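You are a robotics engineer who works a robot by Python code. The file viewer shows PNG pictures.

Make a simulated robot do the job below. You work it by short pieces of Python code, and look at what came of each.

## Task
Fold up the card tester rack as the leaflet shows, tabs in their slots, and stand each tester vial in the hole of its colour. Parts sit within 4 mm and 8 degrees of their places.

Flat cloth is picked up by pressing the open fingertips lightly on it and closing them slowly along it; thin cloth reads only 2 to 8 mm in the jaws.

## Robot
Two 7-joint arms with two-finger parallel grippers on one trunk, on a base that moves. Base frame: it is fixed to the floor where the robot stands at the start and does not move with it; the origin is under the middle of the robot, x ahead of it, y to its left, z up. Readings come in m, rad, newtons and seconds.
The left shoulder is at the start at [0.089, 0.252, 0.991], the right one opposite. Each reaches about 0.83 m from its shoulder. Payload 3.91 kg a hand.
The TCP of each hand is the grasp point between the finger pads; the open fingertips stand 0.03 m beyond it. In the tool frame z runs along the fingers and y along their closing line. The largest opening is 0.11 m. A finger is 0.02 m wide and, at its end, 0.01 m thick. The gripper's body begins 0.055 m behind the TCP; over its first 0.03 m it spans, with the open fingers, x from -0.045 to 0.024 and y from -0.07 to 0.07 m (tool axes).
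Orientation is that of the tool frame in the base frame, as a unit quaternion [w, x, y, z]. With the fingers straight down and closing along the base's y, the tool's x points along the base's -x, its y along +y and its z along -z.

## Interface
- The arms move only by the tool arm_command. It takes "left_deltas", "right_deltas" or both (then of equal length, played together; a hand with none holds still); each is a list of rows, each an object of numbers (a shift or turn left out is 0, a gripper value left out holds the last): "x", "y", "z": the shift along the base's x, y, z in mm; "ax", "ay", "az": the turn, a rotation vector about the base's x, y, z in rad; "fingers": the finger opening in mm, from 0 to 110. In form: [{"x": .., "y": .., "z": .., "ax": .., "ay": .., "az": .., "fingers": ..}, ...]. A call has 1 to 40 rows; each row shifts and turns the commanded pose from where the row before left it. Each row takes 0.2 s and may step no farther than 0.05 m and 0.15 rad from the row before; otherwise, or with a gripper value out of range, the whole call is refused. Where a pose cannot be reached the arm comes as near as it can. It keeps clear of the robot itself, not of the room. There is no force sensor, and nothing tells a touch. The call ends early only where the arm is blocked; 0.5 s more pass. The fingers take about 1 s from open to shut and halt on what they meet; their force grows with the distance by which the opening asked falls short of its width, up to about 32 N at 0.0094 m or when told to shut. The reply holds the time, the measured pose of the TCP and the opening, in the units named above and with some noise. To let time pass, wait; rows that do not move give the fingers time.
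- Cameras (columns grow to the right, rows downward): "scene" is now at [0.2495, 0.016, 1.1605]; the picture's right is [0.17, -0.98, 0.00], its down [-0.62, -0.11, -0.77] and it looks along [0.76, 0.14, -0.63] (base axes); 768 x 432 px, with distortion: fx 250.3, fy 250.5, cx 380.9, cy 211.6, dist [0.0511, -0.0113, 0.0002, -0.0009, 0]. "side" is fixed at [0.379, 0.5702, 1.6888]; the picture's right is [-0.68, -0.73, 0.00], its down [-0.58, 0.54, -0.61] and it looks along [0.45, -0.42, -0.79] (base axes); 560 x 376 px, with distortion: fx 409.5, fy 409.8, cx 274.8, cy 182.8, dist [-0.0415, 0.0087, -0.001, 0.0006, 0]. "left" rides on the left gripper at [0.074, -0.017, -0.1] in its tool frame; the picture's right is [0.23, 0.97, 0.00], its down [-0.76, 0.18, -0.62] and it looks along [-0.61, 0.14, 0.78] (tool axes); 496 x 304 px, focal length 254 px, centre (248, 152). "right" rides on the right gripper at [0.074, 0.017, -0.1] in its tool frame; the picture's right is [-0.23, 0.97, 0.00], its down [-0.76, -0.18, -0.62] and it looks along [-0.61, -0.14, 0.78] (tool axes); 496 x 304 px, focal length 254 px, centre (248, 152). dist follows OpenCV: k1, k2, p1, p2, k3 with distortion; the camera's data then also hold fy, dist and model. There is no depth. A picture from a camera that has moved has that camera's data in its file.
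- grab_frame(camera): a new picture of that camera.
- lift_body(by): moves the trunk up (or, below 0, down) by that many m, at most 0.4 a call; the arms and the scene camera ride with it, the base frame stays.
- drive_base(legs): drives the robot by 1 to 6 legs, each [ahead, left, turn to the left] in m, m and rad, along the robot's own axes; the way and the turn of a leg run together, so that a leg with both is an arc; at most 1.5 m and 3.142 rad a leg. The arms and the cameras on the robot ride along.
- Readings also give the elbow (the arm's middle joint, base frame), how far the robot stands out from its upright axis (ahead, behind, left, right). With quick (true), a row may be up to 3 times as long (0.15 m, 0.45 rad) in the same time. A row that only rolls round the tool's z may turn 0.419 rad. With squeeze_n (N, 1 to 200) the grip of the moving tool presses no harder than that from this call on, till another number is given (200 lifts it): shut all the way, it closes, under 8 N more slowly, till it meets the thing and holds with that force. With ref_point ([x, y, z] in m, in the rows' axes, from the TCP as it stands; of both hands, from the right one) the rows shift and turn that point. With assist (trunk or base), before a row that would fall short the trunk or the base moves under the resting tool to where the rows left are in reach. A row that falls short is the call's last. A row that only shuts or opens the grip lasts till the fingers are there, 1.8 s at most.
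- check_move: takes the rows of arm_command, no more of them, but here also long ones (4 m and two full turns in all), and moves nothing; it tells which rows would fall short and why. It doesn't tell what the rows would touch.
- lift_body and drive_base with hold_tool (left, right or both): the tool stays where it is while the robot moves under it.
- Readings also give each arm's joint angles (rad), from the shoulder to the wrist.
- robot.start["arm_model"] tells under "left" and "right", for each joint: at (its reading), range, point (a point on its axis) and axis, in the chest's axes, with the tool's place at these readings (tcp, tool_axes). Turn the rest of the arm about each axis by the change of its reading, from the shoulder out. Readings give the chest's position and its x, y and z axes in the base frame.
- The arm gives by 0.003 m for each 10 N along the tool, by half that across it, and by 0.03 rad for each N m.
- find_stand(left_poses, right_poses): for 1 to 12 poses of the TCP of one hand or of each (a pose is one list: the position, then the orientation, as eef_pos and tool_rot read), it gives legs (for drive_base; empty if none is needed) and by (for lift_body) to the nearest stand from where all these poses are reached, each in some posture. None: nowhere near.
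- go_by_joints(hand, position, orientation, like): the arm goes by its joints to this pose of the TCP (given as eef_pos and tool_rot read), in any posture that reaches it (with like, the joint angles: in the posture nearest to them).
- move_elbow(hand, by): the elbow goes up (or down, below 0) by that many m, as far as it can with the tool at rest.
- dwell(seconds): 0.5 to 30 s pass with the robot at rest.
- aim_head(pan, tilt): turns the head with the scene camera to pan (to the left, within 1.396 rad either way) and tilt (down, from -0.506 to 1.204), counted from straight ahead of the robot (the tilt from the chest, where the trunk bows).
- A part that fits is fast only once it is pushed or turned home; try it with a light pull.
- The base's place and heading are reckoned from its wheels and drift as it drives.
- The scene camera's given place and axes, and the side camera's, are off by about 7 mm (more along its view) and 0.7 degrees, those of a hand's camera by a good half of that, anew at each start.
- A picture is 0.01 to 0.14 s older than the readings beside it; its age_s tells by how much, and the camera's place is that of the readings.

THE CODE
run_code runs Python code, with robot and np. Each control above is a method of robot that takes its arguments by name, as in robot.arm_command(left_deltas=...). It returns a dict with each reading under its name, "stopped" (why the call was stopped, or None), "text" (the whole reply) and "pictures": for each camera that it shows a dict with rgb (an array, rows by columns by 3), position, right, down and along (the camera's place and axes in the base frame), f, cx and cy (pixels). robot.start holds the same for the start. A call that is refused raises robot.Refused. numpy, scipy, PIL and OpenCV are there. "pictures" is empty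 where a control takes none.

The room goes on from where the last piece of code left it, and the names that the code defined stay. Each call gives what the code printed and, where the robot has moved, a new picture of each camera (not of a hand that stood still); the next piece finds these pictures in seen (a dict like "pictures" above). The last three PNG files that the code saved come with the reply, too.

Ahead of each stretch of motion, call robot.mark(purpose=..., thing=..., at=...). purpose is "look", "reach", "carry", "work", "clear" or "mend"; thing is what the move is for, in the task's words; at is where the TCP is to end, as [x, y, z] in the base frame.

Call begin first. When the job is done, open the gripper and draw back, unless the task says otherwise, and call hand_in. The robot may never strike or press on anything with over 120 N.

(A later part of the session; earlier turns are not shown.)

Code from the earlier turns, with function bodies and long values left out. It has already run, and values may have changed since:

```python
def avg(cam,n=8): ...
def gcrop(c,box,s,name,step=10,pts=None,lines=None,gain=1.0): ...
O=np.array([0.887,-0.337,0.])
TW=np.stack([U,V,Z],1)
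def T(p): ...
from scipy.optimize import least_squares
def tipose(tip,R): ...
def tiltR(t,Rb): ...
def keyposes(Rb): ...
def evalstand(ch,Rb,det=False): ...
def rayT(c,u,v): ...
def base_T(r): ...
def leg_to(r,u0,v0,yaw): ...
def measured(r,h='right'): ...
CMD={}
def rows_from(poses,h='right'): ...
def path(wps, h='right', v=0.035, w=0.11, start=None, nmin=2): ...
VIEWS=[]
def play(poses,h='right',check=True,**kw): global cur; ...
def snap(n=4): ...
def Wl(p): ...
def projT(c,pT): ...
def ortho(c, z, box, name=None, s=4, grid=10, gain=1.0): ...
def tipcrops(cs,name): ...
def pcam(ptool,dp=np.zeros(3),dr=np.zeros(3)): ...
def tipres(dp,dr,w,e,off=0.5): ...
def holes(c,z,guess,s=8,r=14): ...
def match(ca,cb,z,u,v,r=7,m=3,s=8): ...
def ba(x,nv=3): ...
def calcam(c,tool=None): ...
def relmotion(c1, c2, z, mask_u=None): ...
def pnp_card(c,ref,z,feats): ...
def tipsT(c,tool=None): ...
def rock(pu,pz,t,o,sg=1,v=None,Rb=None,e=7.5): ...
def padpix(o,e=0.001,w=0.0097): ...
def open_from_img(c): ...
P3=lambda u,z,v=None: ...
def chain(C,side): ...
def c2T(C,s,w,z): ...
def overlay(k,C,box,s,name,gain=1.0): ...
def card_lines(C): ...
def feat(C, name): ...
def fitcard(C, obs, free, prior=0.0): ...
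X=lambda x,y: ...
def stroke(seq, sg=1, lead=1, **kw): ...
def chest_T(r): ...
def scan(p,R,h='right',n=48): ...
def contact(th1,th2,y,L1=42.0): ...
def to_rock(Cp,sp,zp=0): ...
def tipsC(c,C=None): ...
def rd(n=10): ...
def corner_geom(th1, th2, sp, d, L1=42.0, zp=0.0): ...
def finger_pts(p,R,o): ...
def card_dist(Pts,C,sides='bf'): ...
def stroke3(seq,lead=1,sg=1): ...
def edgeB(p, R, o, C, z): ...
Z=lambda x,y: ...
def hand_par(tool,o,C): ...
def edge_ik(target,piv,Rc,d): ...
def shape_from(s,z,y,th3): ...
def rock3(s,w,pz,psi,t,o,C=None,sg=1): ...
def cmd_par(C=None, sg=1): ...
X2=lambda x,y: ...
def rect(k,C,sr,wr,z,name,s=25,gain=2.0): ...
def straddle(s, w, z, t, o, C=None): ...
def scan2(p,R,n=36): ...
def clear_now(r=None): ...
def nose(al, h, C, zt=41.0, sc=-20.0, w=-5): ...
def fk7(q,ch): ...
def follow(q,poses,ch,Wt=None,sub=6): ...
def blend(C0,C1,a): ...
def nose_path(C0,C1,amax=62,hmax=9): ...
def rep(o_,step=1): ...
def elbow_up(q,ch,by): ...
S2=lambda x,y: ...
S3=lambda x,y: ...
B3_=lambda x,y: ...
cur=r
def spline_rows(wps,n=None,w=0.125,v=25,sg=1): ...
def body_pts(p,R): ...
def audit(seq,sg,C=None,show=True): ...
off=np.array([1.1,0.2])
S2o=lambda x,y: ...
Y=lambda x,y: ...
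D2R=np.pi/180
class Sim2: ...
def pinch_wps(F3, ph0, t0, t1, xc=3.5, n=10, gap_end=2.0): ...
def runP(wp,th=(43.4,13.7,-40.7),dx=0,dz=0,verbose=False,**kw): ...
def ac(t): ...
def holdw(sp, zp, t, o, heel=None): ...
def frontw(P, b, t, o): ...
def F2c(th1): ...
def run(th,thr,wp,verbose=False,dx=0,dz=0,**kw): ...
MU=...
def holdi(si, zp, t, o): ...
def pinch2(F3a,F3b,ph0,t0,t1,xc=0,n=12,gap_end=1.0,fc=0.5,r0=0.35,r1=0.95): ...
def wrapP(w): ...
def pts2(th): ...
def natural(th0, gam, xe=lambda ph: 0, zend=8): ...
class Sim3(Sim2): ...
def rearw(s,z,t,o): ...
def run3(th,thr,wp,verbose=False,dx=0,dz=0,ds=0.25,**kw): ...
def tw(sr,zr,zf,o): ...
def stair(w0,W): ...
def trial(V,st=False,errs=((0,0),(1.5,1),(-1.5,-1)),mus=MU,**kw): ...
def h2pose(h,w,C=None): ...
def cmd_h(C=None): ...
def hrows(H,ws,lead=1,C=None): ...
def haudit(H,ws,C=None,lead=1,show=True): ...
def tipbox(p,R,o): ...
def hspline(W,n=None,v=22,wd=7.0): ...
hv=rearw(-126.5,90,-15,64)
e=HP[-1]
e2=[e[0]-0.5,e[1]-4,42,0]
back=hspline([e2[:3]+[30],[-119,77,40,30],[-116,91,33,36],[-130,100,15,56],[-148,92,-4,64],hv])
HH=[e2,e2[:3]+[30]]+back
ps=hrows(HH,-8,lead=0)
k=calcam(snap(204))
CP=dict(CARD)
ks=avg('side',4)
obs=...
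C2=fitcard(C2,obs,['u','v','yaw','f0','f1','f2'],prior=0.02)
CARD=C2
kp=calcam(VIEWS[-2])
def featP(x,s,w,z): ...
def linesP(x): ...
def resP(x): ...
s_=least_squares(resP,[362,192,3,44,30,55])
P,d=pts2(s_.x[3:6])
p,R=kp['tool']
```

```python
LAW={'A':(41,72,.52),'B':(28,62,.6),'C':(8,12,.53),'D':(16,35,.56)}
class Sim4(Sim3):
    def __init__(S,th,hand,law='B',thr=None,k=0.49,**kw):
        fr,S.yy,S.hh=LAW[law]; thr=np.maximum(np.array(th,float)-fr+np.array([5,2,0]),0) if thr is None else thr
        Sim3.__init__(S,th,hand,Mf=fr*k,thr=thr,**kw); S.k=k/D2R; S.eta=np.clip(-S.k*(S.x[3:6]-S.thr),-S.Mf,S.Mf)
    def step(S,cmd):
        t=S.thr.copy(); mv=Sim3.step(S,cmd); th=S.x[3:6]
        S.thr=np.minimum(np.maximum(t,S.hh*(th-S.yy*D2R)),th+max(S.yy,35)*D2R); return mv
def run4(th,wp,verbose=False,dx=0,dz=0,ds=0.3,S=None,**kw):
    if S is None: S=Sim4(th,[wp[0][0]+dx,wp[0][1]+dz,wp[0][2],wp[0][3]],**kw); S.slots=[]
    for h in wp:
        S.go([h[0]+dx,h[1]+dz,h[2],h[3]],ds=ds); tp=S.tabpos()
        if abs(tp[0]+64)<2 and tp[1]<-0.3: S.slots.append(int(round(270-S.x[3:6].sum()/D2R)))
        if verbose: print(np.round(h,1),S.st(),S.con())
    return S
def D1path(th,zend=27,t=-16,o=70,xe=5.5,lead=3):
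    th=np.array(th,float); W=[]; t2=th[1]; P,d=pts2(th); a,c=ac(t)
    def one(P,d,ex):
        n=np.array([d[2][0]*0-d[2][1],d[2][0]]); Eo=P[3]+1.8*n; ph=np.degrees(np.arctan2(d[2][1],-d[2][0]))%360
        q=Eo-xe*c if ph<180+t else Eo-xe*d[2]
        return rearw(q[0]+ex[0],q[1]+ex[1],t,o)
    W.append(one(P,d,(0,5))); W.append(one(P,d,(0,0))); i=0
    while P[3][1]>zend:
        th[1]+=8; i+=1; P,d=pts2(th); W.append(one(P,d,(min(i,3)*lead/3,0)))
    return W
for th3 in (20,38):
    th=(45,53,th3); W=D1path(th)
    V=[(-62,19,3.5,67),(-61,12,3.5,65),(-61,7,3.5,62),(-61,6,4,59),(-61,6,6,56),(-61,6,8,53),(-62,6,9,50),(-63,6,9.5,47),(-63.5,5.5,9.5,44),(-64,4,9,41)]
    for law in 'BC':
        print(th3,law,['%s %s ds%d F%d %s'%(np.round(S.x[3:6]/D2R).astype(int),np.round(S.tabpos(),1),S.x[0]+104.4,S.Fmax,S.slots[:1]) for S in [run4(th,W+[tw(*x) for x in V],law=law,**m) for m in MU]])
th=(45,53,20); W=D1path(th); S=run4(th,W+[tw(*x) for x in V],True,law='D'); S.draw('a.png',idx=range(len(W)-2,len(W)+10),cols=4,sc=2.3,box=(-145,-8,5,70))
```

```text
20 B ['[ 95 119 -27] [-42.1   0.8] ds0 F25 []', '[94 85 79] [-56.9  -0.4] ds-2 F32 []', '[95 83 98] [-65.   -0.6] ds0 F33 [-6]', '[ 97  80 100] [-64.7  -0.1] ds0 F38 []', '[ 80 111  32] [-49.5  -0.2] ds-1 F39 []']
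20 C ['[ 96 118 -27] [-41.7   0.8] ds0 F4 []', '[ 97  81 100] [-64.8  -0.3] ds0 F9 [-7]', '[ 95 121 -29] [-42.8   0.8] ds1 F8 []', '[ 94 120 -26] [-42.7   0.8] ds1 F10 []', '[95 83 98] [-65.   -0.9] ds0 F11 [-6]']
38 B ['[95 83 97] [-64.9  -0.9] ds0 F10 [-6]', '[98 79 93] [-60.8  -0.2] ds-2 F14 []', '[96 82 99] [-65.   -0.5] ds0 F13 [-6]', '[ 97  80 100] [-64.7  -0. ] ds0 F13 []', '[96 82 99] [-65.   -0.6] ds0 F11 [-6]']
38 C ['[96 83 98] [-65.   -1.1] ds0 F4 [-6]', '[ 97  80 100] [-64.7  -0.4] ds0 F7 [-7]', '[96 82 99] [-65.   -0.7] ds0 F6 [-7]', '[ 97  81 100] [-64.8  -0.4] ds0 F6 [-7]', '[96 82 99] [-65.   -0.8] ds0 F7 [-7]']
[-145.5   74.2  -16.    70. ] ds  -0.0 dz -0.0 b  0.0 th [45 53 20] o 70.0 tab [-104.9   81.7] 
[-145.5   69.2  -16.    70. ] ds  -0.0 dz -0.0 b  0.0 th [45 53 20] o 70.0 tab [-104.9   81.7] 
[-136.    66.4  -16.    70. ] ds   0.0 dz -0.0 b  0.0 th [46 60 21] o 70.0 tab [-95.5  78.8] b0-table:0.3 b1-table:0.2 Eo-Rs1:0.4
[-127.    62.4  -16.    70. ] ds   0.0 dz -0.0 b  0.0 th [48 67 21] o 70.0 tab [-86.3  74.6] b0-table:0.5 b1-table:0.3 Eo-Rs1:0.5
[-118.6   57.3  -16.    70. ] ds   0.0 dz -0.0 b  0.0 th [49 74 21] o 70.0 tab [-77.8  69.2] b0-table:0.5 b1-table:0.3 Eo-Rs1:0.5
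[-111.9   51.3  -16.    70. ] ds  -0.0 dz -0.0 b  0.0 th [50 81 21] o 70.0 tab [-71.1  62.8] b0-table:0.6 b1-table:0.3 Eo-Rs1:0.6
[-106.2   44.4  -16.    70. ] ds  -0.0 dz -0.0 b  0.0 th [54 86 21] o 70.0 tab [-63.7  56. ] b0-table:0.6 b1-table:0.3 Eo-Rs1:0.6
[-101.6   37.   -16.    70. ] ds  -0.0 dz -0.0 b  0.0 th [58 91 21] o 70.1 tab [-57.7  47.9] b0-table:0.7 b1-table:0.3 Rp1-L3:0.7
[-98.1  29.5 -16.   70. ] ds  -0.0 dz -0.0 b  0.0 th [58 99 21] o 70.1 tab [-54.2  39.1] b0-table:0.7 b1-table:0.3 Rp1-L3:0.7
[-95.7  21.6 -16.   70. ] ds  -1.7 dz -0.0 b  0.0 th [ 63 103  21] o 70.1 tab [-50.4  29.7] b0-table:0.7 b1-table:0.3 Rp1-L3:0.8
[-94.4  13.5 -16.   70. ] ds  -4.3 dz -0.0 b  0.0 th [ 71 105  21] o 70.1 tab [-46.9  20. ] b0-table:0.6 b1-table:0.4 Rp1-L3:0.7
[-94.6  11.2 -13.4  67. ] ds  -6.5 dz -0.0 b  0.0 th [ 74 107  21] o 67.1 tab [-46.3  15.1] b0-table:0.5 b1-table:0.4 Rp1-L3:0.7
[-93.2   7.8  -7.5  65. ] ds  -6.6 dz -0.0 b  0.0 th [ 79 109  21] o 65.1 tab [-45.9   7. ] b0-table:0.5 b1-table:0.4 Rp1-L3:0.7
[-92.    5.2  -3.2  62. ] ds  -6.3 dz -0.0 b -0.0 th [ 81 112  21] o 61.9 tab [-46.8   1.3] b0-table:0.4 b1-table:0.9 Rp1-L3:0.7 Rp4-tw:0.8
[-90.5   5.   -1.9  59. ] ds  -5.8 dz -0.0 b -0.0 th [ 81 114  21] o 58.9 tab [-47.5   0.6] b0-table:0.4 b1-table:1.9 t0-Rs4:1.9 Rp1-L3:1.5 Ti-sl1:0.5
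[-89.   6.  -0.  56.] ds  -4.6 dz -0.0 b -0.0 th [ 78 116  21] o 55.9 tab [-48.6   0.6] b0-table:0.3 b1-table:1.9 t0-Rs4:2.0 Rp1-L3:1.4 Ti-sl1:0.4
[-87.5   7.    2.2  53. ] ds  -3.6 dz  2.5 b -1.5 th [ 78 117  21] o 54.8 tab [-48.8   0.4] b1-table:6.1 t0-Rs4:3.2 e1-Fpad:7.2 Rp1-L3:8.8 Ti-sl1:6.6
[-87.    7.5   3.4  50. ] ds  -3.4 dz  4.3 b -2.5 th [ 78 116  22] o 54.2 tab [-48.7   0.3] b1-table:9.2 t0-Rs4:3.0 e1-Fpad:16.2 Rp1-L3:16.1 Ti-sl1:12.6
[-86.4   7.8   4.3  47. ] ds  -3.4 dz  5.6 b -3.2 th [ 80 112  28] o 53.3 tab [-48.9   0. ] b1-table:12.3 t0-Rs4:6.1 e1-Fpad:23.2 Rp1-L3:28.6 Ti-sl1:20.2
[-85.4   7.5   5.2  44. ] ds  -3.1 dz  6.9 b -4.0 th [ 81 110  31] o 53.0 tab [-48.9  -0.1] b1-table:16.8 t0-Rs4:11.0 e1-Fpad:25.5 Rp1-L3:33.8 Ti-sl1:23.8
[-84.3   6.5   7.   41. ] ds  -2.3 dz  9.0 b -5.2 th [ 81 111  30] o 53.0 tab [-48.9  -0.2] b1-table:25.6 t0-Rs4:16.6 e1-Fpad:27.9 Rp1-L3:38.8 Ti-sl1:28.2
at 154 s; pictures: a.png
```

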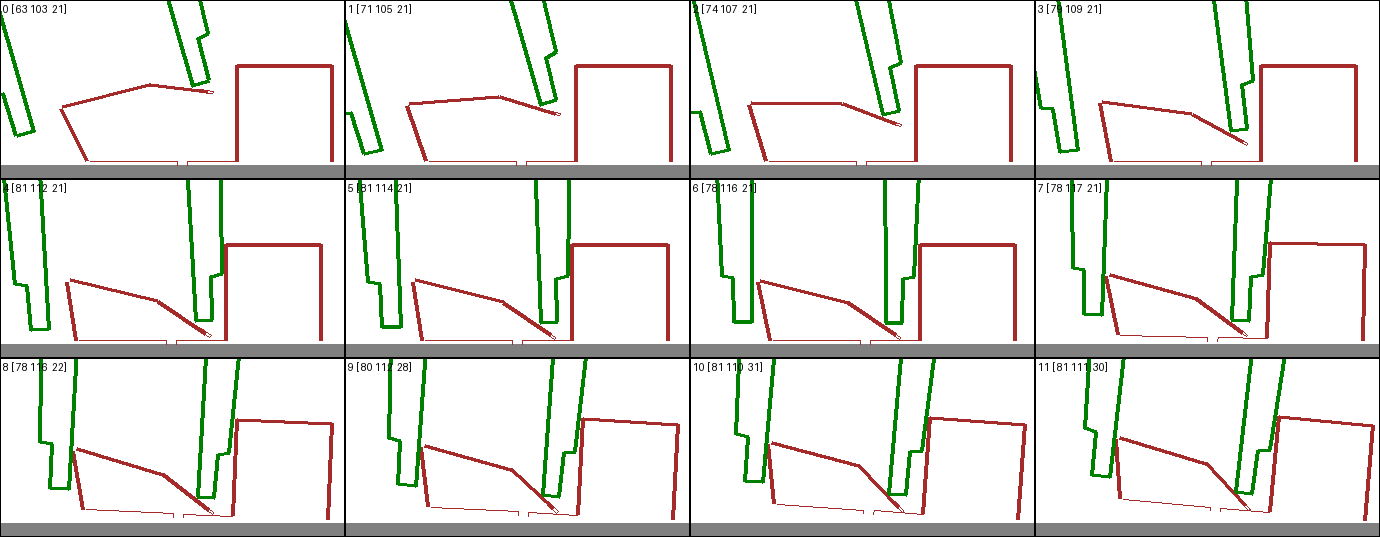

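```python
def pinchat(F3,t,o,bite=19):
    a,c=ac(t); m=np.array(F3)+(25.7-bite)*a-0.9*c; return [m[0],m[1],t,o]
h0,w0=cmd_h(); print(np.round(h0,1),round(w0,1))
F3=chain(CARD,'f')[0][2]
g=pinchat(F3,-15,24); a15,_=ac(-15)
appr=hspline([h0,[-166,86,-15,44],[g[0]+a15[0]*22,g[1]+a15[1]*22,-15,28],g],v=14)
fold=hspline([pinchat(F3,-15,0),pinchat(F3+[-8,-0.5],5,0),pinchat(F3+[-18,-1],28,0),pinchat(F3+[-27,-2],47,0)],wd=6.5)
ease=hspline([fold[-1],pinchat(F3+[-27,-0.5],30,0),pinchat(F3+[-27,0.5],12,0)],wd=7)
W=appr+[g[:3]+[0]]+fold+ease+[ease[-1][:3]+[40]]
for law in 'ABCD':
    print(law,['%s pk%d ds%d b%.0f'%(np.round(S.x[3:6]/D2R).astype(int),S.peak[2],S.x[0]+104.4,max(x[2] for x in S.log)/D2R) for S in [run4((43.8,8.9,20),[h0]+W,law=law,**m) for m in MU[1:4]]])
CQ=dict(CARD); CQ['u']-=27; CQ['f']=[40,14,80]
ps=hrows(W,w0,lead=0); o_=follow(cur['right_joint angles'],ps,chest_T(cur),sub=3)
for i,(h,pp,oo) in enumerate(zip(W,ps,o_)):
    A,B=finger_pts(pp[0],pp[1],h[3]); print(np.round(h,1),pp[2] and round(pp[2],1),'ff',round(card_dist(A,CARD),1),'rf',round(card_dist(B,CARD),1),'body',round(card_dist(body_pts(pp[0],pp[1]),CQ),1),'arm',round(oo[2]*1000),'q',np.round(oo[0],2))
rows,end=rows_from(ps,'right'); print(len(rows),robot.check_move(right_deltas=rows)['text'])
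```

```text
[-187.3   81.7  -15.    61.5] -8.3
A ['[41  9 48] pk86 ds-25 b0', '[41  9 48] pk86 ds-25 b0', '[41  9 49] pk86 ds-25 b0']
B ['[41  9 43] pk86 ds-25 b0', '[41  9 43] pk86 ds-24 b0', '[41  9 43] pk86 ds-25 b0']
C ['[41  9 47] pk85 ds-27 b0', '[41  9 47] pk85 ds-27 b0', '[41  9 47] pk85 ds-26 b0']
D ['[41  9 45] pk86 ds-25 b0', '[41  9 45] pk86 ds-24 b0', '[41  9 45] pk86 ds-25 b0']
[-182.6   83.8  -15.    58.6] None ff 55.8 rf 17.2 body 107.6 arm 131 q [ 0.38  2.29 -1.4   1.92  0.2   0.2   0.59]
[-173.9   85.7  -15.    51.8] 51.8 ff 44.1 rf 19.0 body 107.2 arm 129 q [ 0.35  2.29 -1.38  1.9   0.21  0.22  0.6 ]
[-164.2   85.7  -15.    41.8] 41.8 ff 30.0 rf 19.6 body 104.7 arm 126 q [ 0.32  2.28 -1.35  1.87  0.21  0.23  0.62]
[-155.8   77.8  -15.    29. ] 29.0 ff 14.6 rf 14.1 body 94.9 arm 121 q [ 0.29  2.25 -1.32  1.83  0.21  0.23  0.63]
[-151.6   68.6  -15.    25.5] 25.5 ff 10.5 rf 13.0 body 84.9 arm 117 q [ 0.28  2.23 -1.31  1.81  0.21  0.23  0.63]
[-149.5   59.9  -15.    24.2] None ff 10.1 rf 11.7 body 76.0 arm 114 q [ 0.27  2.2  -1.3   1.8   0.21  0.21  0.63]
[-149.2   55.   -15.    24. ] None ff 11.0 rf 10.5 body 71.2 arm 112 q [ 0.27  2.19 -1.3   1.79  0.21  0.21  0.63]
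[-149.2   55.   -15.     0. ] 0.0 ff 0.0 rf 0.0 body 71.2 arm 112 q [ 0.27  2.19 -1.3   1.79  0.21  0.21  0.63]
[-149.9   55.   -12.6    0. ] None ff 0.0 rf 0.0 body 71.5 arm 108 q [ 0.2   2.19 -1.26  1.77  0.21  0.26  0.66]
[-151.2   55.    -7.8    0. ] None ff 0.0 rf 0.0 body 72.1 arm 102 q [ 0.07  2.21 -1.19  1.71  0.2   0.36  0.72]
[-152.9   55.    -1.9    0. ] None ff 0.0 rf 0.0 body 72.5 arm 95 q [-0.07  2.22 -1.12  1.64  0.18  0.49  0.8 ]
[-154.7   55.     4.1    0. ] None ff 0.0 rf 0.0 body 72.7 arm 91 q [-0.19  2.22 -1.06  1.56  0.15  0.63  0.86]
[-156.5   55.    10.     0. ] None ff 0.0 rf 0.0 body 72.6 arm 85 q [-0.3   2.22 -1.    1.47  0.12  0.76  0.92]
[-158.3   54.8   16.     0. ] None ff 0.0 rf 0.0 body 72.2 arm 80 q [-0.4   2.21 -0.94  1.37  0.09  0.9   0.96]
[-160.2   54.5   22.     0. ] None ff 0.0 rf 0.0 body 68.0 arm 76 q [-0.5   2.19 -0.87  1.27  0.05  1.04  1.  ]
[-162.2   54.1   27.9    0. ] None ff 0.0 rf 0.0 body 58.0 arm 69 q [-0.61  2.16 -0.79  1.16  0.02  1.18  1.03]
[-164.3   53.7   33.9    0. ] None ff 0.0 rf 0.0 body 47.4 arm 61 q [-0.74  2.13 -0.69  1.03 -0.    1.32  1.05]
[-166.6   53.    39.8    0. ] None ff 0.0 rf 0.0 body 36.3 arm 50 q [-0.9   2.11 -0.58  0.89 -0.02  1.48  1.06]
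[-168.4   52.3   44.6    0. ] None ff 0.3 rf 0.0 body 27.1 arm 37 q [-1.05  2.1  -0.47  0.76 -0.02  1.61  1.06]
[-169.3   52.    47.     0. ] None ff 0.0 rf 0.0 body 22.4 arm 28 q [-1.15  2.09 -0.42  0.68 -0.01  1.68  1.05]
[-169.6   52.5   44.4    0. ] None ff 0.0 rf 0.0 body 27.6 arm 38 q [-1.03  2.1  -0.48  0.77 -0.02  1.59  1.06]
[-170.1   53.3   39.2    0. ] None ff 0.1 rf 0.0 body 37.8 arm 52 q [-0.85  2.11 -0.6   0.93 -0.03  1.44  1.07]
[-170.8   54.2   32.7    0. ] None ff 2.8 rf 0.0 body 50.3 arm 65 q [-0.67  2.14 -0.74  1.1  -0.02  1.27  1.05]
[-171.5   54.9   26.3    0. ] None ff 6.4 rf 0.0 body 62.6 arm 72 q [-0.53  2.17 -0.84  1.24  0.01  1.11  1.03]
[-172.2   55.5   19.8    0. ] None ff 10.0 rf 1.4 body 68.4 arm 79 q [-0.41  2.2  -0.93  1.37  0.05  0.95  0.99]
[-172.8   55.9   14.6    0. ] None ff 12.6 rf 0.1 body 69.6 arm 83 q [-0.32  2.22 -1.    1.46  0.08  0.83  0.95]
[-173.1   56.    12.     0. ] None ff 13.9 rf 0.0 body 70.3 arm 86 q [-0.27  2.23 -1.03  1.51  0.09  0.76  0.92]
[-173.1   56.    12.    40. ] 40.0 ff 33.9 rf 0.0 body 70.3 arm 86 q [-0.27  2.23 -1.03  1.51  0.09  0.76  0.92]
28 every row is in reach
at 154 s; pictures: scene, side
```

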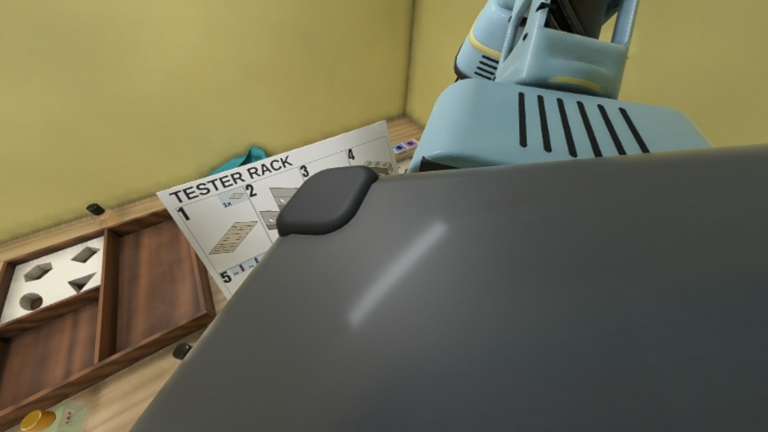

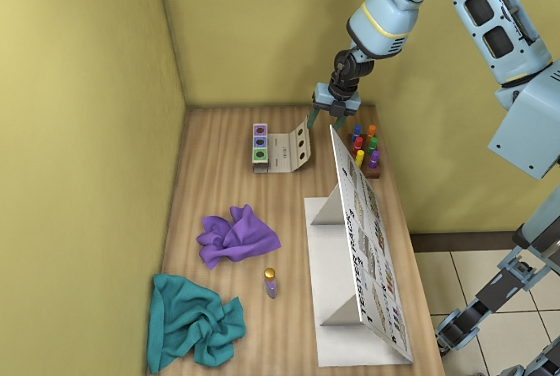

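```python
fold=hspline([pinchat(F3,-15,0),pinchat(F3+[-8,-0.5],5,0),pinchat(F3+[-18,-1.5],27,0),pinchat(F3+[-27,-3],45,0)],wd=6.5)
ease=hspline([fold[-1],pinchat(F3+[-27,-1],28,0),pinchat(F3+[-27,0.3],9,0)],wd=7)
ps=hrows(appr,w0,lead=0); robot.mark(purpose='reach',thing="end panel of the rack's front flap",at=Wl(ps[-1][0])); r=play(ps)
k=calcam(snap(4)); overlay(k,CARD,(130,0,330,210),5,'a.png'); print(tipsC(k))
```

```text
Traceback (most recent call last):
  File "code139", line 3, in <module>
    ps=hrows(appr,w0,lead=0); robot.mark(purpose='reach',thing="end panel of the rack's front flap",at=Wl(ps[-1][0])); r=play(ps)
                                                                                                       ~~^^^^^^^^^^^
  File "code16", line 43, in Wl
    def Wl(p): return [float(x) for x in W(p)]
                                         ~^^^
TypeError: 'list' object is not callable
at 154 s; pictures: none, as the robot has not moved
```

```python
import linecache, types, dis
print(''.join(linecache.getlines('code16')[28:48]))
used=set()
def names(co):
    for i in dis.get_instructions(co):
        if i.opname=='LOAD_GLOBAL': yield i.argval
    for c_ in co.co_consts:
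        if isinstance(c_,types.CodeType): yield from names(c_)
mine={'W','Y','P','d','S','H','e','g','a','c','V','N_','R_','t0','F3','D1','D2','C1','C2','MU','ac','run','tw','back','fold','app','stair','trial','natural','obs','hv','e2','kp','src','ease','appr','w','h','m','p','R','A','B','res','th','wp','SG','CP','CQ','HP','HH','VA','VB','LAW','oo','os_','rows','end','zh','ks','r','i','n','x','law'}
for n_,f_ in list(globals().items()):
    if isinstance(f_,types.FunctionType) and f_.__code__.co_filename.startswith('code') and int(f_.__code__.co_filename[4:])<120:
        hit=set(names(f_.__code__))&mine
        if hit: print(n_,f_.__code__.co_filename,hit)
```

```text
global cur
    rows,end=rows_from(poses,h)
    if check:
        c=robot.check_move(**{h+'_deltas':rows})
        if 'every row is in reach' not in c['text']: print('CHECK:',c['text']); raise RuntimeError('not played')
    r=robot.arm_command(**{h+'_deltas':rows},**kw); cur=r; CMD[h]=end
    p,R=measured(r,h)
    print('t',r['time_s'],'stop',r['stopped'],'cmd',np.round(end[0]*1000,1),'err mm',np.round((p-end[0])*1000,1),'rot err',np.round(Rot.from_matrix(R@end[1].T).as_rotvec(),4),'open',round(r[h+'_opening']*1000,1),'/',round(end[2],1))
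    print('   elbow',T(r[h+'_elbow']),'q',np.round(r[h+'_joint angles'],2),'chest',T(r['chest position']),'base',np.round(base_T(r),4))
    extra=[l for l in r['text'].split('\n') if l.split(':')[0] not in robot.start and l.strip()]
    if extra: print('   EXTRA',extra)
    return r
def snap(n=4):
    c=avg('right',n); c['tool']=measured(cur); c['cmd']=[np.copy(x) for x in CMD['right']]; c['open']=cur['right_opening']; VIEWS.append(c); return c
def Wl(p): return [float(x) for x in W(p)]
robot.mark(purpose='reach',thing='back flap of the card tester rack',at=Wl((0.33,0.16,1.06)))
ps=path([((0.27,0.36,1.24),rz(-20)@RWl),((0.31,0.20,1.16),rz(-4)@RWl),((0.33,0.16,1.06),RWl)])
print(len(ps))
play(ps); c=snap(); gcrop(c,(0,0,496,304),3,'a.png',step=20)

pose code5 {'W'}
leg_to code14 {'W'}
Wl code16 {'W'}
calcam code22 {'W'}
at 154 s; pictures: none, as the robot has not moved
```

```python
def W(p): return O+TW@np.array(p,float)
print(O,np.round(T(cur['right_eef_pos'])*1000,1),np.round(CMD['right'][0]*1000,1),W(T(cur['right_eef_pos']))-cur['right_eef_pos'])
assert np.linalg.norm(T(cur['right_eef_pos'])-CMD['right'][0])<0.004
ps=hrows(appr,w0,lead=0); robot.mark(purpose='reach',thing="end panel of the rack's front flap",at=Wl(ps[-1][0])); r=play(ps)
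k=calcam(snap(4)); overlay(k,CARD,(130,0,330,210),5,'a.png'); print(tipsC(k))
```

```text
[ 0.887 -0.337  0.   ] [196.4 186.4 933.1] [196.6 184.4 932.9] [0. 0. 0.]
t 155.5 stop None cmd [234.7 184.3 906.2] err mm [0.5 1.9 0.6] rot err [-0.0005 -0.004  -0.0052] open 25.1 / 25.5
   elbow [0.0516 0.2546 1.3614] q [ 0.26  2.19 -1.29  1.8   0.21  0.2   0.63] chest [-0.3219  0.6474  1.1987] base [-0.3426  0.6295 39.0782]
   EXTRA ["right joints allow a turn about the tool's z of: [3.142, -4.887]"]
[array([-160.7,   -6.4,   52.4]), array([-136.5,   -6.5,   59. ])]
at 156 s; pictures: scene, right, side, a.png
```

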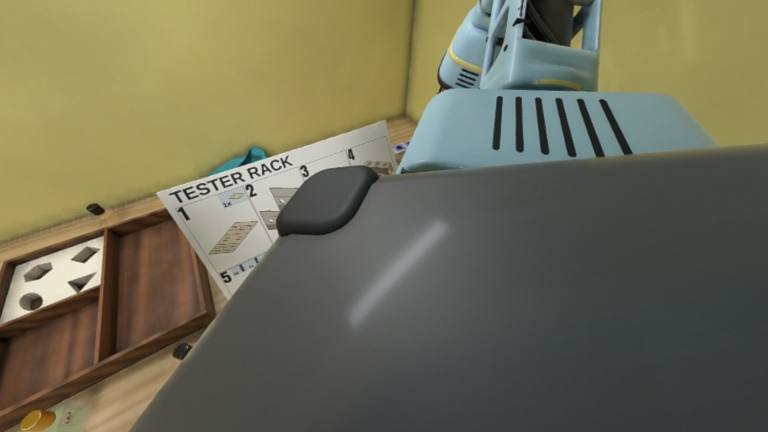

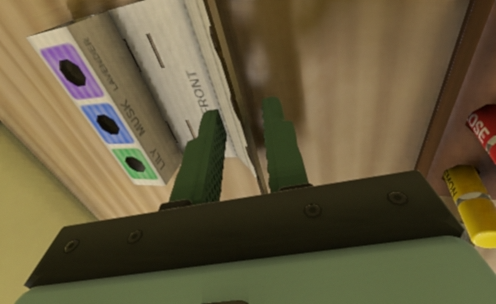

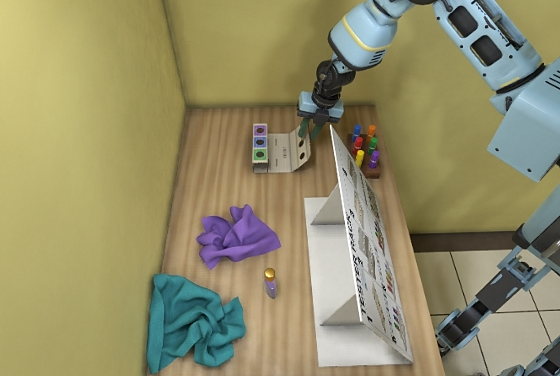

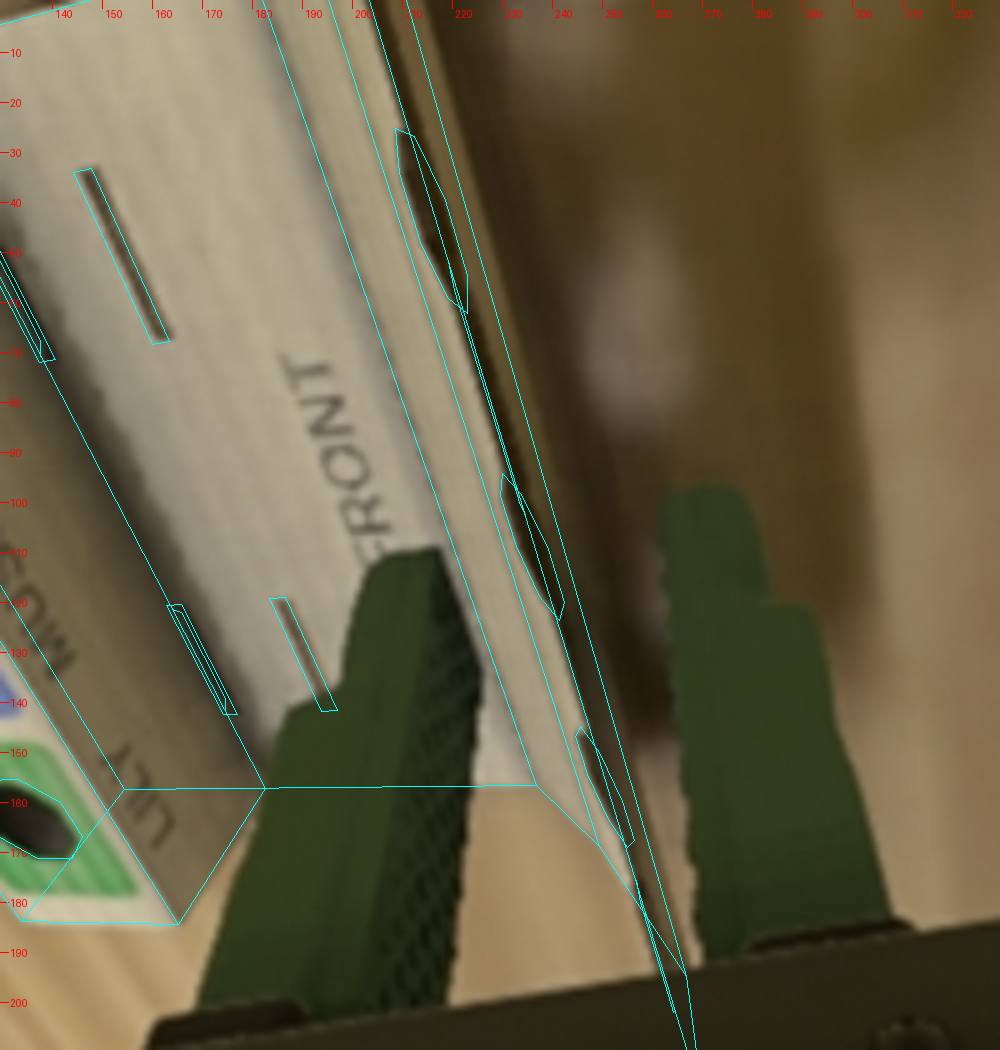

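```python
ps=hrows([g[:3]+[0]]+fold+ease,w0,lead=0); robot.mark(purpose='work',thing="crease the front flap's end panel",at=Wl(ps[-1][0])); r=play(ps)
CQ=dict(CARD); CQ['u']-=27; CQ['f']=[42,11,46]
k=calcam(snap(4)); overlay(k,CQ,(20,0,300,220),4.2,'a.png',gain=1.2); print(tipsC(k,CQ),clear_now())
ks=avg('side',4); gcrop(ks,(255,110,335,180),12,'b.png',lines=[projT(ks,l)+np.array(off) for l in card_lines(CQ)])
```

```text
t 160.6 stop None cmd [222.9 184.3 907.7] err mm [-0.6  3.9  1.1] rot err [-0.0025 -0.002  -0.0007] open 0.8 / 0.0
   elbow [0.1128 0.3131 1.3406] q [-0.17  2.23 -1.06  1.57  0.04  0.68  0.96] chest [-0.3207  0.6488  1.1963] base [-0.3427  0.6296 39.0782]
   EXTRA ["right joints allow a turn about the tool's z of: [2.793, -4.712]"]
[array([-147.4,   -4.3,   57. ]), array([-146.6,   -4.3,   56.9])] 0.088
at 161 s; pictures: scene, right, side, a.png, b.png
```

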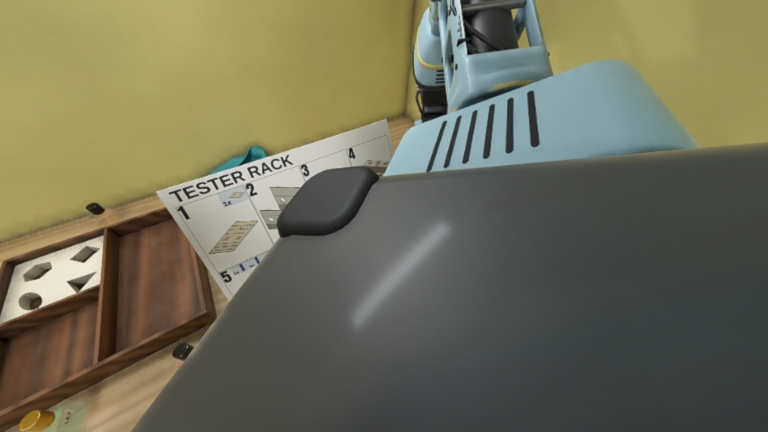

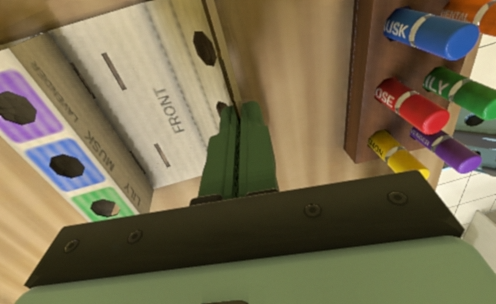

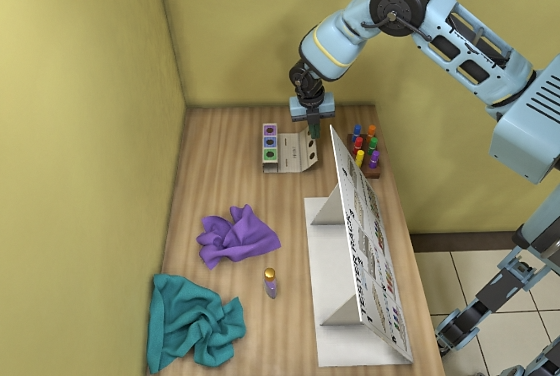

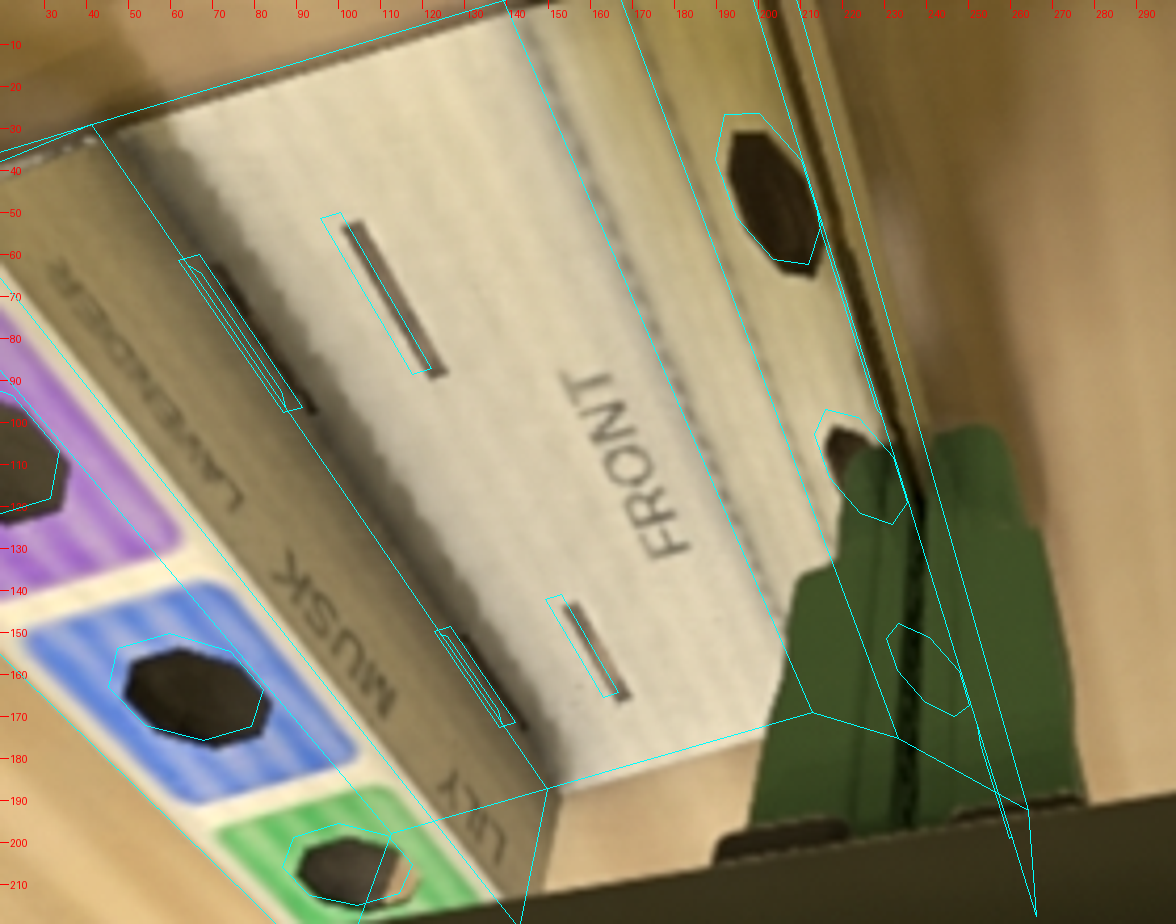

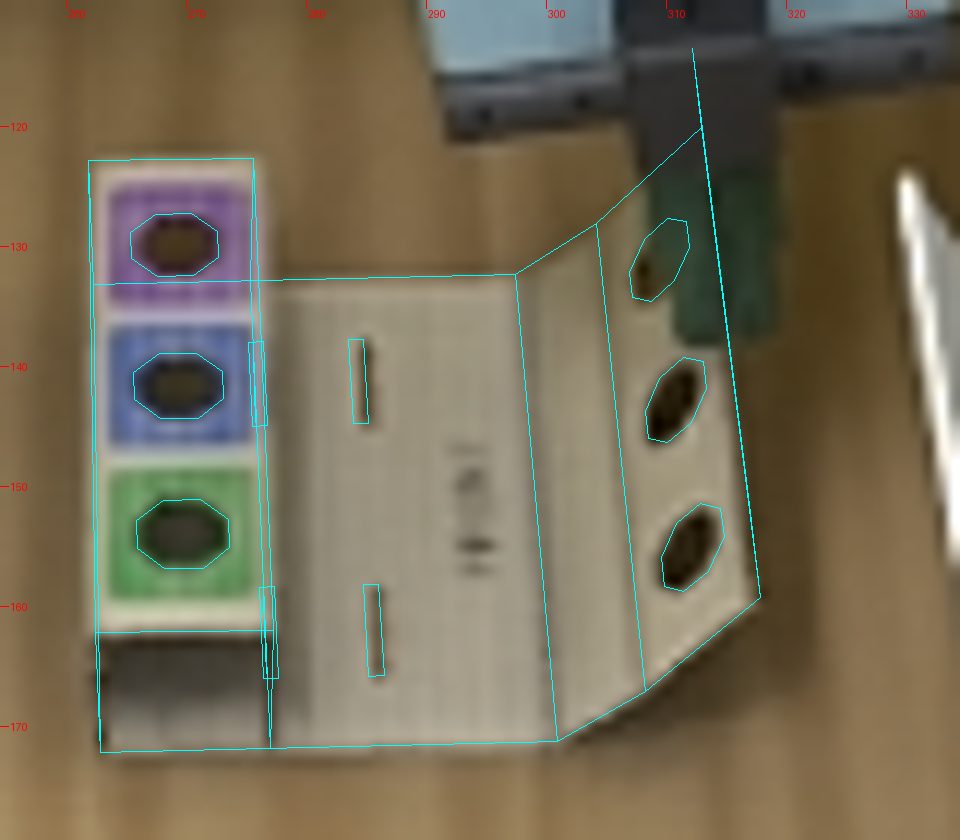

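```python
Q4=lambda x,y:(20+x/4.2,y/4.2)
obs=[(k,('f','hole',-45.8),Q4(775,203)),(k,('f','slot',-39.7),Q4(395,300)),(k,('f','slot',39.7),Q4(598,652)),(k,('b','hole',0),Q4(197,697)),(k,('f',0,-74.7),Q4(520,8)),
     (ks,('f','hole',0),S2o(673,400)),(ks,('f','hole',45.8),S2o(688,548)),(ks,('f',2,74.7),S2o(755,592))]
C3=fitcard(CQ,obs,['u','v','yaw','f0','f1'],prior=0.02); C3['f'][2]=99-C3['f'][0]-C3['f'][1]; CARD=C3
print(CARD['f'],np.round(chain(CARD,'f')[0],1),tipsC(k))
zh=42.5-3.0
def Rw(si,z,t,o): return holdw(si,z,t,o)
RW=[(-43,50,0,110),(-43,zh,0,110),(-43,zh,1,104),(-43,zh,4,96),(-43,zh,6.5,86),(-43,zh,8,74),(-43,zh,8,62),(-43,zh,5,54),(-43,zh,-1,48),(-43,zh,-8,45),(-43,zh,-15,45)]
def Rw(si,z,t,o):
    # heel pivot for t>=0; for t<0 the flat end rests on the tube's edge
    a,c=ac(t); y=8.5 if t>=0 else 3.0; q=np.array([si+y,z+1.0]); m=q-a-c*(y+o/2); return [m[0],m[1],t,o]
S=run4((42,14,43),[Rw(*x) for x in RW],True,law='D'); S.draw('a.png',cols=4,sc=1.7,box=(-175,-8,5,100))
```

```text
fit {'u': np.float64(362.9), 'v': np.float64(193.9), 'yaw': np.float64(-0.2), 'f0': np.float64(41.2), 'f1': np.float64(17.3)} res [-0.4  0.2 -0.5  0.6 -1.2 -0.5  1.4 -1.3 -0.1  0.2  0.5  0.3  0.6  0.3  0.1  0.6]
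[41.248768834631974, 17.319865752460462, 40.43136541290757] [[-104.4    0. ]
 [-123.6   16.9]
 [-144.    50.2]
 [-140.    75.6]] [array([-145.5,   -6.4,   57. ]), array([-144.7,   -6.4,   56.9])]
[-98.  50.   0. 110.] ds  -0.0 dz -0.0 b  0.0 th [42 14 43] o 110.0 tab [-142.1   77. ] b0-table:0.2
[-98.   39.5   0.  110. ] ds  -0.0 dz -0.1 b -0.0 th [42 14 43] o 110.0 tab [-142.1   77. ] b0-table:3.4 b1-table:5.5 t0-Rs1:4.7 Rp2-tt:4.0
[-95.   40.6   1.  104. ] ds   0.0 dz -0.1 b -0.0 th [42 14 42] o 104.0 tab [-141.9   77.2] b0-table:3.4 b1-table:5.4 t0-Rs1:2.5 a3-Fpad:0.2 Rp2-tt:5.8
[-90.9  43.4   4.   96. ] ds   0.0 dz -0.1 b -0.0 th [47 21 39] o 96.2 tab [-129.8   81.6] b0-table:3.9 b1-table:5.0 a3-Fpad:1.2 Rp2-tt:7.4
[-85.8  45.3   6.5  86. ] ds   0.0 dz -0.1 b -0.0 th [48 35 38] o 86.1 tab [-112.7   82. ] b0-table:4.0 b1-table:5.0 e2-Fpad:1.0 Rp2-tt:7.3
[-79.7  45.8   8.   74. ] ds   0.0 dz -0.1 b -0.0 th [59 37 38] o 74.0 tab [-94.8  81.3] b0-table:3.6 b1-table:5.4 e2-Fpad:0.7 Rp2-tt:7.8
[-73.8  45.    8.   62. ] ds   0.0 dz -0.1 b -0.0 th [72 37 38] o 62.0 tab [-76.6  77. ] b0-table:3.3 b1-table:5.7 Fp1-L2:0.7 Rp2-tt:8.2
[-70.   42.6   5.   54. ] ds   0.0 dz -0.1 b -0.0 th [82 37 38] o 54.0 tab [-63.2  70.7] b0-table:3.4 b1-table:5.6 Fp1-L2:0.9 Rp2-tt:7.9
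[-67.  39.  -1.  48.] ds   0.0 dz -0.1 b -0.0 th [93 37 38] o 48.1 tab [-50.5  61.6] b0-table:4.0 b1-table:5.2 t0-Rs1:6.0 Fp1-L2:1.2 Rp2-tt:1.8
[-65.1  36.   -8.   45. ] ds  -0.1 dz -0.3 b  0.1 th [102  38  34] o 46.1 tab [-41.6  53.9] b0-table:10.0 b1-table:0.3 Fp1-L2:9.6 Ei-Rpad:2.1 Eo-Rpad:3.2
[-64.4  32.9 -15.   45. ] ds  -0.1 dz -0.3 b  0.1 th [ 95  75 -34] o 44.6 tab [-43.9  51.6] b0-table:10.6 b1-table:0.3 Fp2-L2:11.1 Ei-Rpad:0.6
at 161 s; pictures: a.png
```

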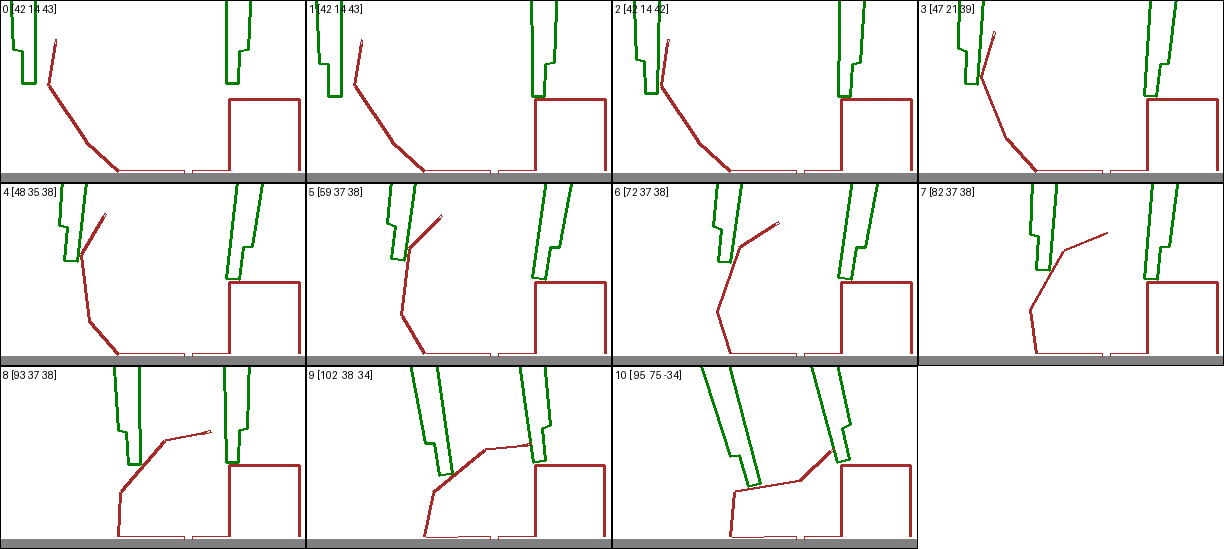

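```python
def onpanel(th,x):
    P_,d_=pts2(np.array(th,float)); return P_[2]+x*d_[2]+1.8*np.array([-d_[2][1],d_[2][0]])
def reach2(Qf,heel=-35,z=40.0):
    # holder's heel on the tube top, front finger's inner tip corner at Qf
    f=lambda y:(lambda h:np.array(h[:2])-ac(y[0])[1]*y[1]/2-Qf)(holdw(heel-8.5,z,max(y[0],1e-3),y[1]))
    y=least_squares(f,[10,60]).x; return holdw(heel-8.5,z,max(y[0],1e-3),y[1])
TH=[(42,15,42),(44,20,42),(47,27,41),(50,34,41),(52,42,41),(53,50,41),(53,58,41),(53,66,41),(53,74,41),(53,82,41)]
RH=[reach2(onpanel(t_,11.5)) for t_ in TH]; print(np.round(RH,1))
st0=reach2(onpanel(TH[0],11.5)); s1=holdw(-43.5,40,st0[2],110); s0=holdw(-43.5,48,st0[2],110)
Qf=onpanel(TH[-1],11.5); print('Qf',Qf)
HO=[frontw(Qf,0,t_,o_) for t_,o_ in ((0,36),(-8,30),(-13,20),(-13,9))]
Qr=Qf+9*ac(-13)[1]; Qr2=onpanel(TH[-1],20.5)+[0.3,-1]
HO+=[rearw(Qr2[0],Qr2[1],-4,9),rearw(Qr2[0]+.5,Qr2[1]-1,3,9),rearw(Qr2[0]+1,Qr2[1]-2,3,30),rearw(Qr2[0]+1.5,Qr2[1]-3,-2,55)]
DD=[rearw(*onpanel((53,t2,41),20.5),t_,66) for t2,t_ in ((92,-9),(100,-14),(108,-15))]
S=run4((42,15,42),[s0,s1]+RH+HO+DD,True,law='D'); S.draw('a.png',idx=[1,3,5,7,9]+list(range(11,len(S.log)))[:-2]+[len(S.log)-1],cols=4,sc=1.7,box=(-175,-8,5,110))
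```

```text
[[-94.1  51.6  11.1 103.1]
 [-91.   53.2  13.3  97.6]
 [-86.4  55.   16.3  89.5]
 [-81.6  55.9  18.9  80.8]
 [-76.9  55.8  20.8  71.9]
 [-73.   55.   21.6  64. ]
 [-69.9  53.5  21.3  57.1]
 [-67.   51.6  20.1  50.4]
 [-64.4  49.2  17.5  44. ]
 [-62.2  46.3  13.2  38.3]]
Qf [-80.8122  50.6908]
[-97.5  60.3  11.1 110. ] ds  -0.0 dz -0.0 b  0.0 th [42 15 42] o 110.0 tab [-141.5   77.3] b0-table:0.2
[-97.5  52.3  11.1 110. ] ds   0.0 dz -0.1 b -0.0 th [42 15 42] o 109.8 tab [-141.5   77.3] b0-table:2.4 b1-table:4.8 Rp2-tt:7.0
[-94.1  51.6  11.1 103.1] ds   0.0 dz -0.1 b -0.0 th [42 15 42] o 102.9 tab [-141.    77.5] b0-table:2.6 b1-table:4.8 Rp2-tt:6.9 Eo-Fpad:0.2
[-91.   53.2  13.3  97.6] ds   0.0 dz -0.1 b -0.0 th [47 16 42] o 97.5 tab [-133.8   80.3] b0-table:2.6 b1-table:4.8 Fp1-L3:0.5 Rp2-tt:6.8
[-86.4  55.   16.3  89.5] ds   0.0 dz -0.1 b -0.0 th [50 21 42] o 89.3 tab [-122.5   82.5] b0-table:2.7 b1-table:4.8 Fp1-L3:0.6 Rp2-tt:6.8
[-81.6  55.9  18.9  80.8] ds   0.0 dz -0.1 b -0.0 th [53 28 43] o 80.6 tab [-110.9   82.7] b0-table:2.9 b1-table:4.8 Fp1-L3:0.7 Rp2-tt:6.8
[-76.9  55.8  20.8  71.9] ds   0.0 dz -0.1 b -0.0 th [55 36 43] o 71.7 tab [-99.8  80.7] b0-table:3.0 b1-table:4.8 Fp1-L3:0.8 Rp2-tt:6.8
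[-73.   55.   21.6  64. ] ds   0.0 dz -0.1 b -0.0 th [56 44 43] o 63.7 tab [-90.6  77.2] b0-table:3.0 b1-table:4.8 Fp1-L3:0.8 Rp2-tt:6.8
[-69.9  53.5  21.3  57.1] ds   0.0 dz -0.1 b -0.0 th [55 52 43] o 56.8 tab [-83.3  72.7] b0-table:3.2 b1-table:4.7 Fp1-L3:0.9 Rp2-tt:6.6
[-67.   51.6  20.1  50.4] ds   0.0 dz -0.1 b -0.0 th [55 60 43] o 50.1 tab [-76.7  67.3] b0-table:3.2 b1-table:4.6 Fp1-L3:1.0 Rp2-tt:6.5
[-64.4  49.2  17.5  44. ] ds   0.0 dz -0.1 b -0.0 th [55 69 43] o 43.7 tab [-70.7  60.9] b0-table:3.2 b1-table:4.6 Fp1-L3:1.1 Rp2-tt:6.4
[-62.2  46.3  13.2  38.3] ds   0.0 dz -0.1 b -0.0 th [55 77 43] o 38.0 tab [-65.7  53.7] b0-table:3.2 b1-table:4.5 Fp1-L3:1.2 Rp2-tt:6.2
[-62.8  50.7   0.   36. ] ds  -0.0 dz -0.0 b  0.0 th [52 81 43] o 35.9 tab [-65.6  51.3] b0-table:1.4 Fp1-L3:1.2
[-66.   52.8  -8.   30. ] ds  -0.0 dz -0.0 b  0.0 th [51 83 42] o 29.9 tab [-65.5  50.5] b0-table:1.6 Fp2-L3:1.5
[-71.1  52.9 -13.   20. ] ds  -0.0 dz -0.0 b  0.0 th [50 85 42] o 19.9 tab [-65.4  49.4] b0-table:1.6 Fp2-L3:1.5
[-76.4  51.7 -13.    9. ] ds  -0.0 dz -0.0 b  0.0 th [50 85 42] o 8.9 tab [-65.4  49.4] b0-table:1.6 Fp2-L3:1.5
[-76.  50.  -4.   9.] ds  -0.0 dz -0.0 b  0.0 th [51 84 42] o 9.0 tab [-65.4  49.7] b0-table:1.1 b1-table:0.2 Fp2-L3:1.0
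[-75.5  49.6   3.    9. ] ds  -0.0 dz -0.0 b  0.0 th [51 84 44] o 9.0 tab [-64.9  48.5] b0-table:0.7 b1-table:0.2 Eo-Rs1:0.7
[-85.5  49.1   3.   30. ] ds  -0.0 dz -0.0 b  0.0 th [51 85 45] o 30.0 tab [-64.4  47.4] b0-table:0.6 b1-table:0.3 Eo-Rs1:0.7
[-97.5  46.4  -2.   55. ] ds  -0.0 dz -0.0 b  0.0 th [52 85 46] o 55.0 tab [-64.   46.5] b0-table:0.7 b1-table:0.3 Rp1-L3:0.8
[-99.8  37.4  -9.   66. ] ds  -0.0 dz -0.0 b  0.0 th [53 89 47] o 66.1 tab [-61.3  41.2] b0-table:0.7 b1-table:0.3 Rp1-L3:0.8
[-96.7  27.  -14.   66. ] ds  -0.0 dz -0.0 b  0.0 th [54 96 47] o 66.1 tab [-59.  33.] b0-table:0.7 b1-table:0.3 Rp1-L3:0.8
[-95.   18.6 -15.   66. ] ds  -2.4 dz -0.0 b  0.0 th [ 60 100  47] o 66.1 tab [-55.6  24.3] b0-table:0.6 b1-table:0.3 Rp1-L3:0.8
at 161 s; pictures: a.png
```

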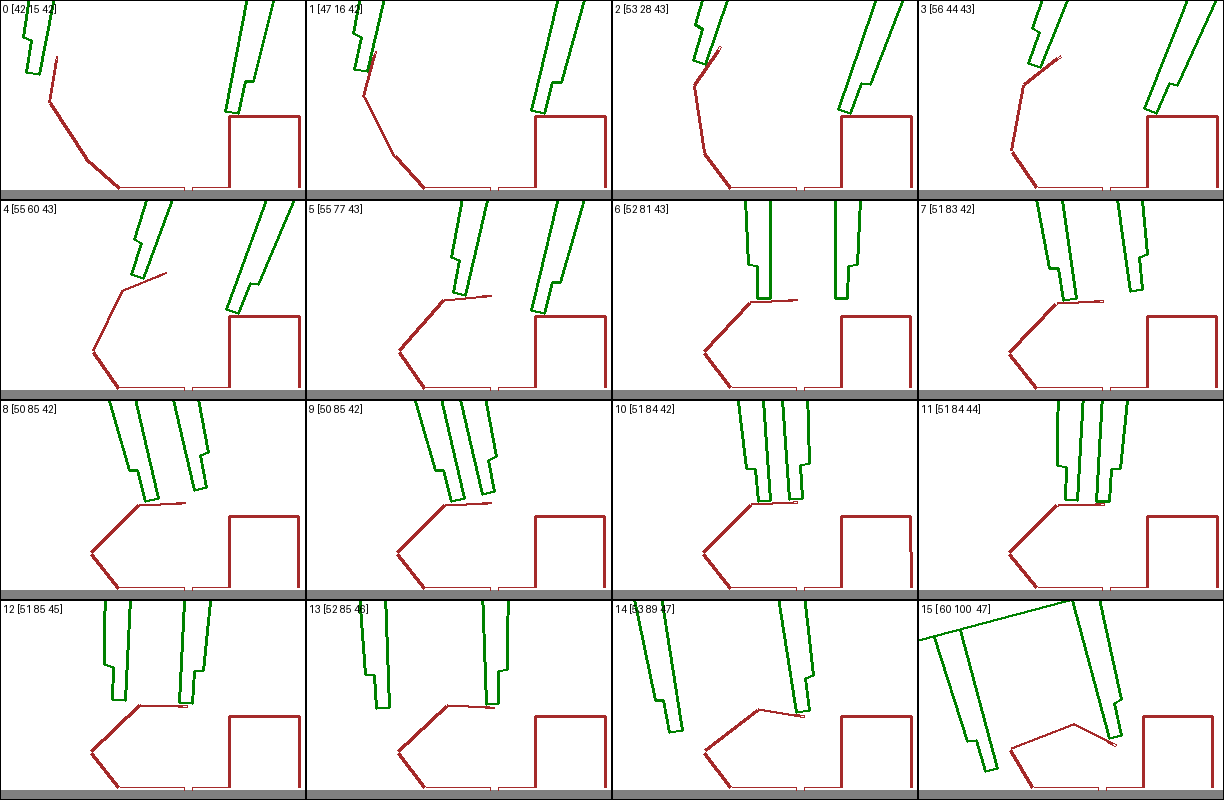

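```python
h0,w0=cmd_h(); print(np.round(h0,1),w0)
hov=holdw(-44.5,47,11,110)
G1=[list(np.array(h0)*(1-f)+f*np.array(hov)) for f in (0.01,0.05,0.18,0.38,0.6,0.8,0.94,1.0)]
for g_ in G1: g_[3]=110
ps=hrows(G1,np.linspace(w0,-8,len(G1)),lead=0); robot.mark(purpose='reach',thing="back tube and front flap of the rack",at=Wl(ps[-1][0])); r=play(ps)
k=calcam(snap(4)); overlay(k,CARD,(60,0,400,230),3.6,'a.png',gain=1.1); print(tipsC(k),clear_now())
ks=avg('side',4); gcrop(ks,(255,110,335,180),12,'b.png',lines=[projT(ks,l)+np.array(off) for l in card_lines(CARD)])
```

```text
[-144.6   55.8    9.     0. ] -10.242392013741282
t 162.7 stop None cmd [270.  186.3 910.8] err mm [-0.8  2.   1.5] rot err [-0.005  -0.0013  0.002 ] open 110.1 / 110.0
   elbow [0.1276 0.3181 1.3125] q [-0.31  2.18 -0.92  1.35  0.01  0.86  1.03] chest [-0.3208  0.6486  1.1963] base [-0.3426  0.6295 39.0782]
   EXTRA ["right joints allow a turn about the tool's z of: [2.443, -4.538]"]
[array([-153.4,   -6.2,   71.1]), array([-45.3,  -6.1,  50.2])] 0.087
at 163 s; pictures: scene, right, side, a.png, b.png
```

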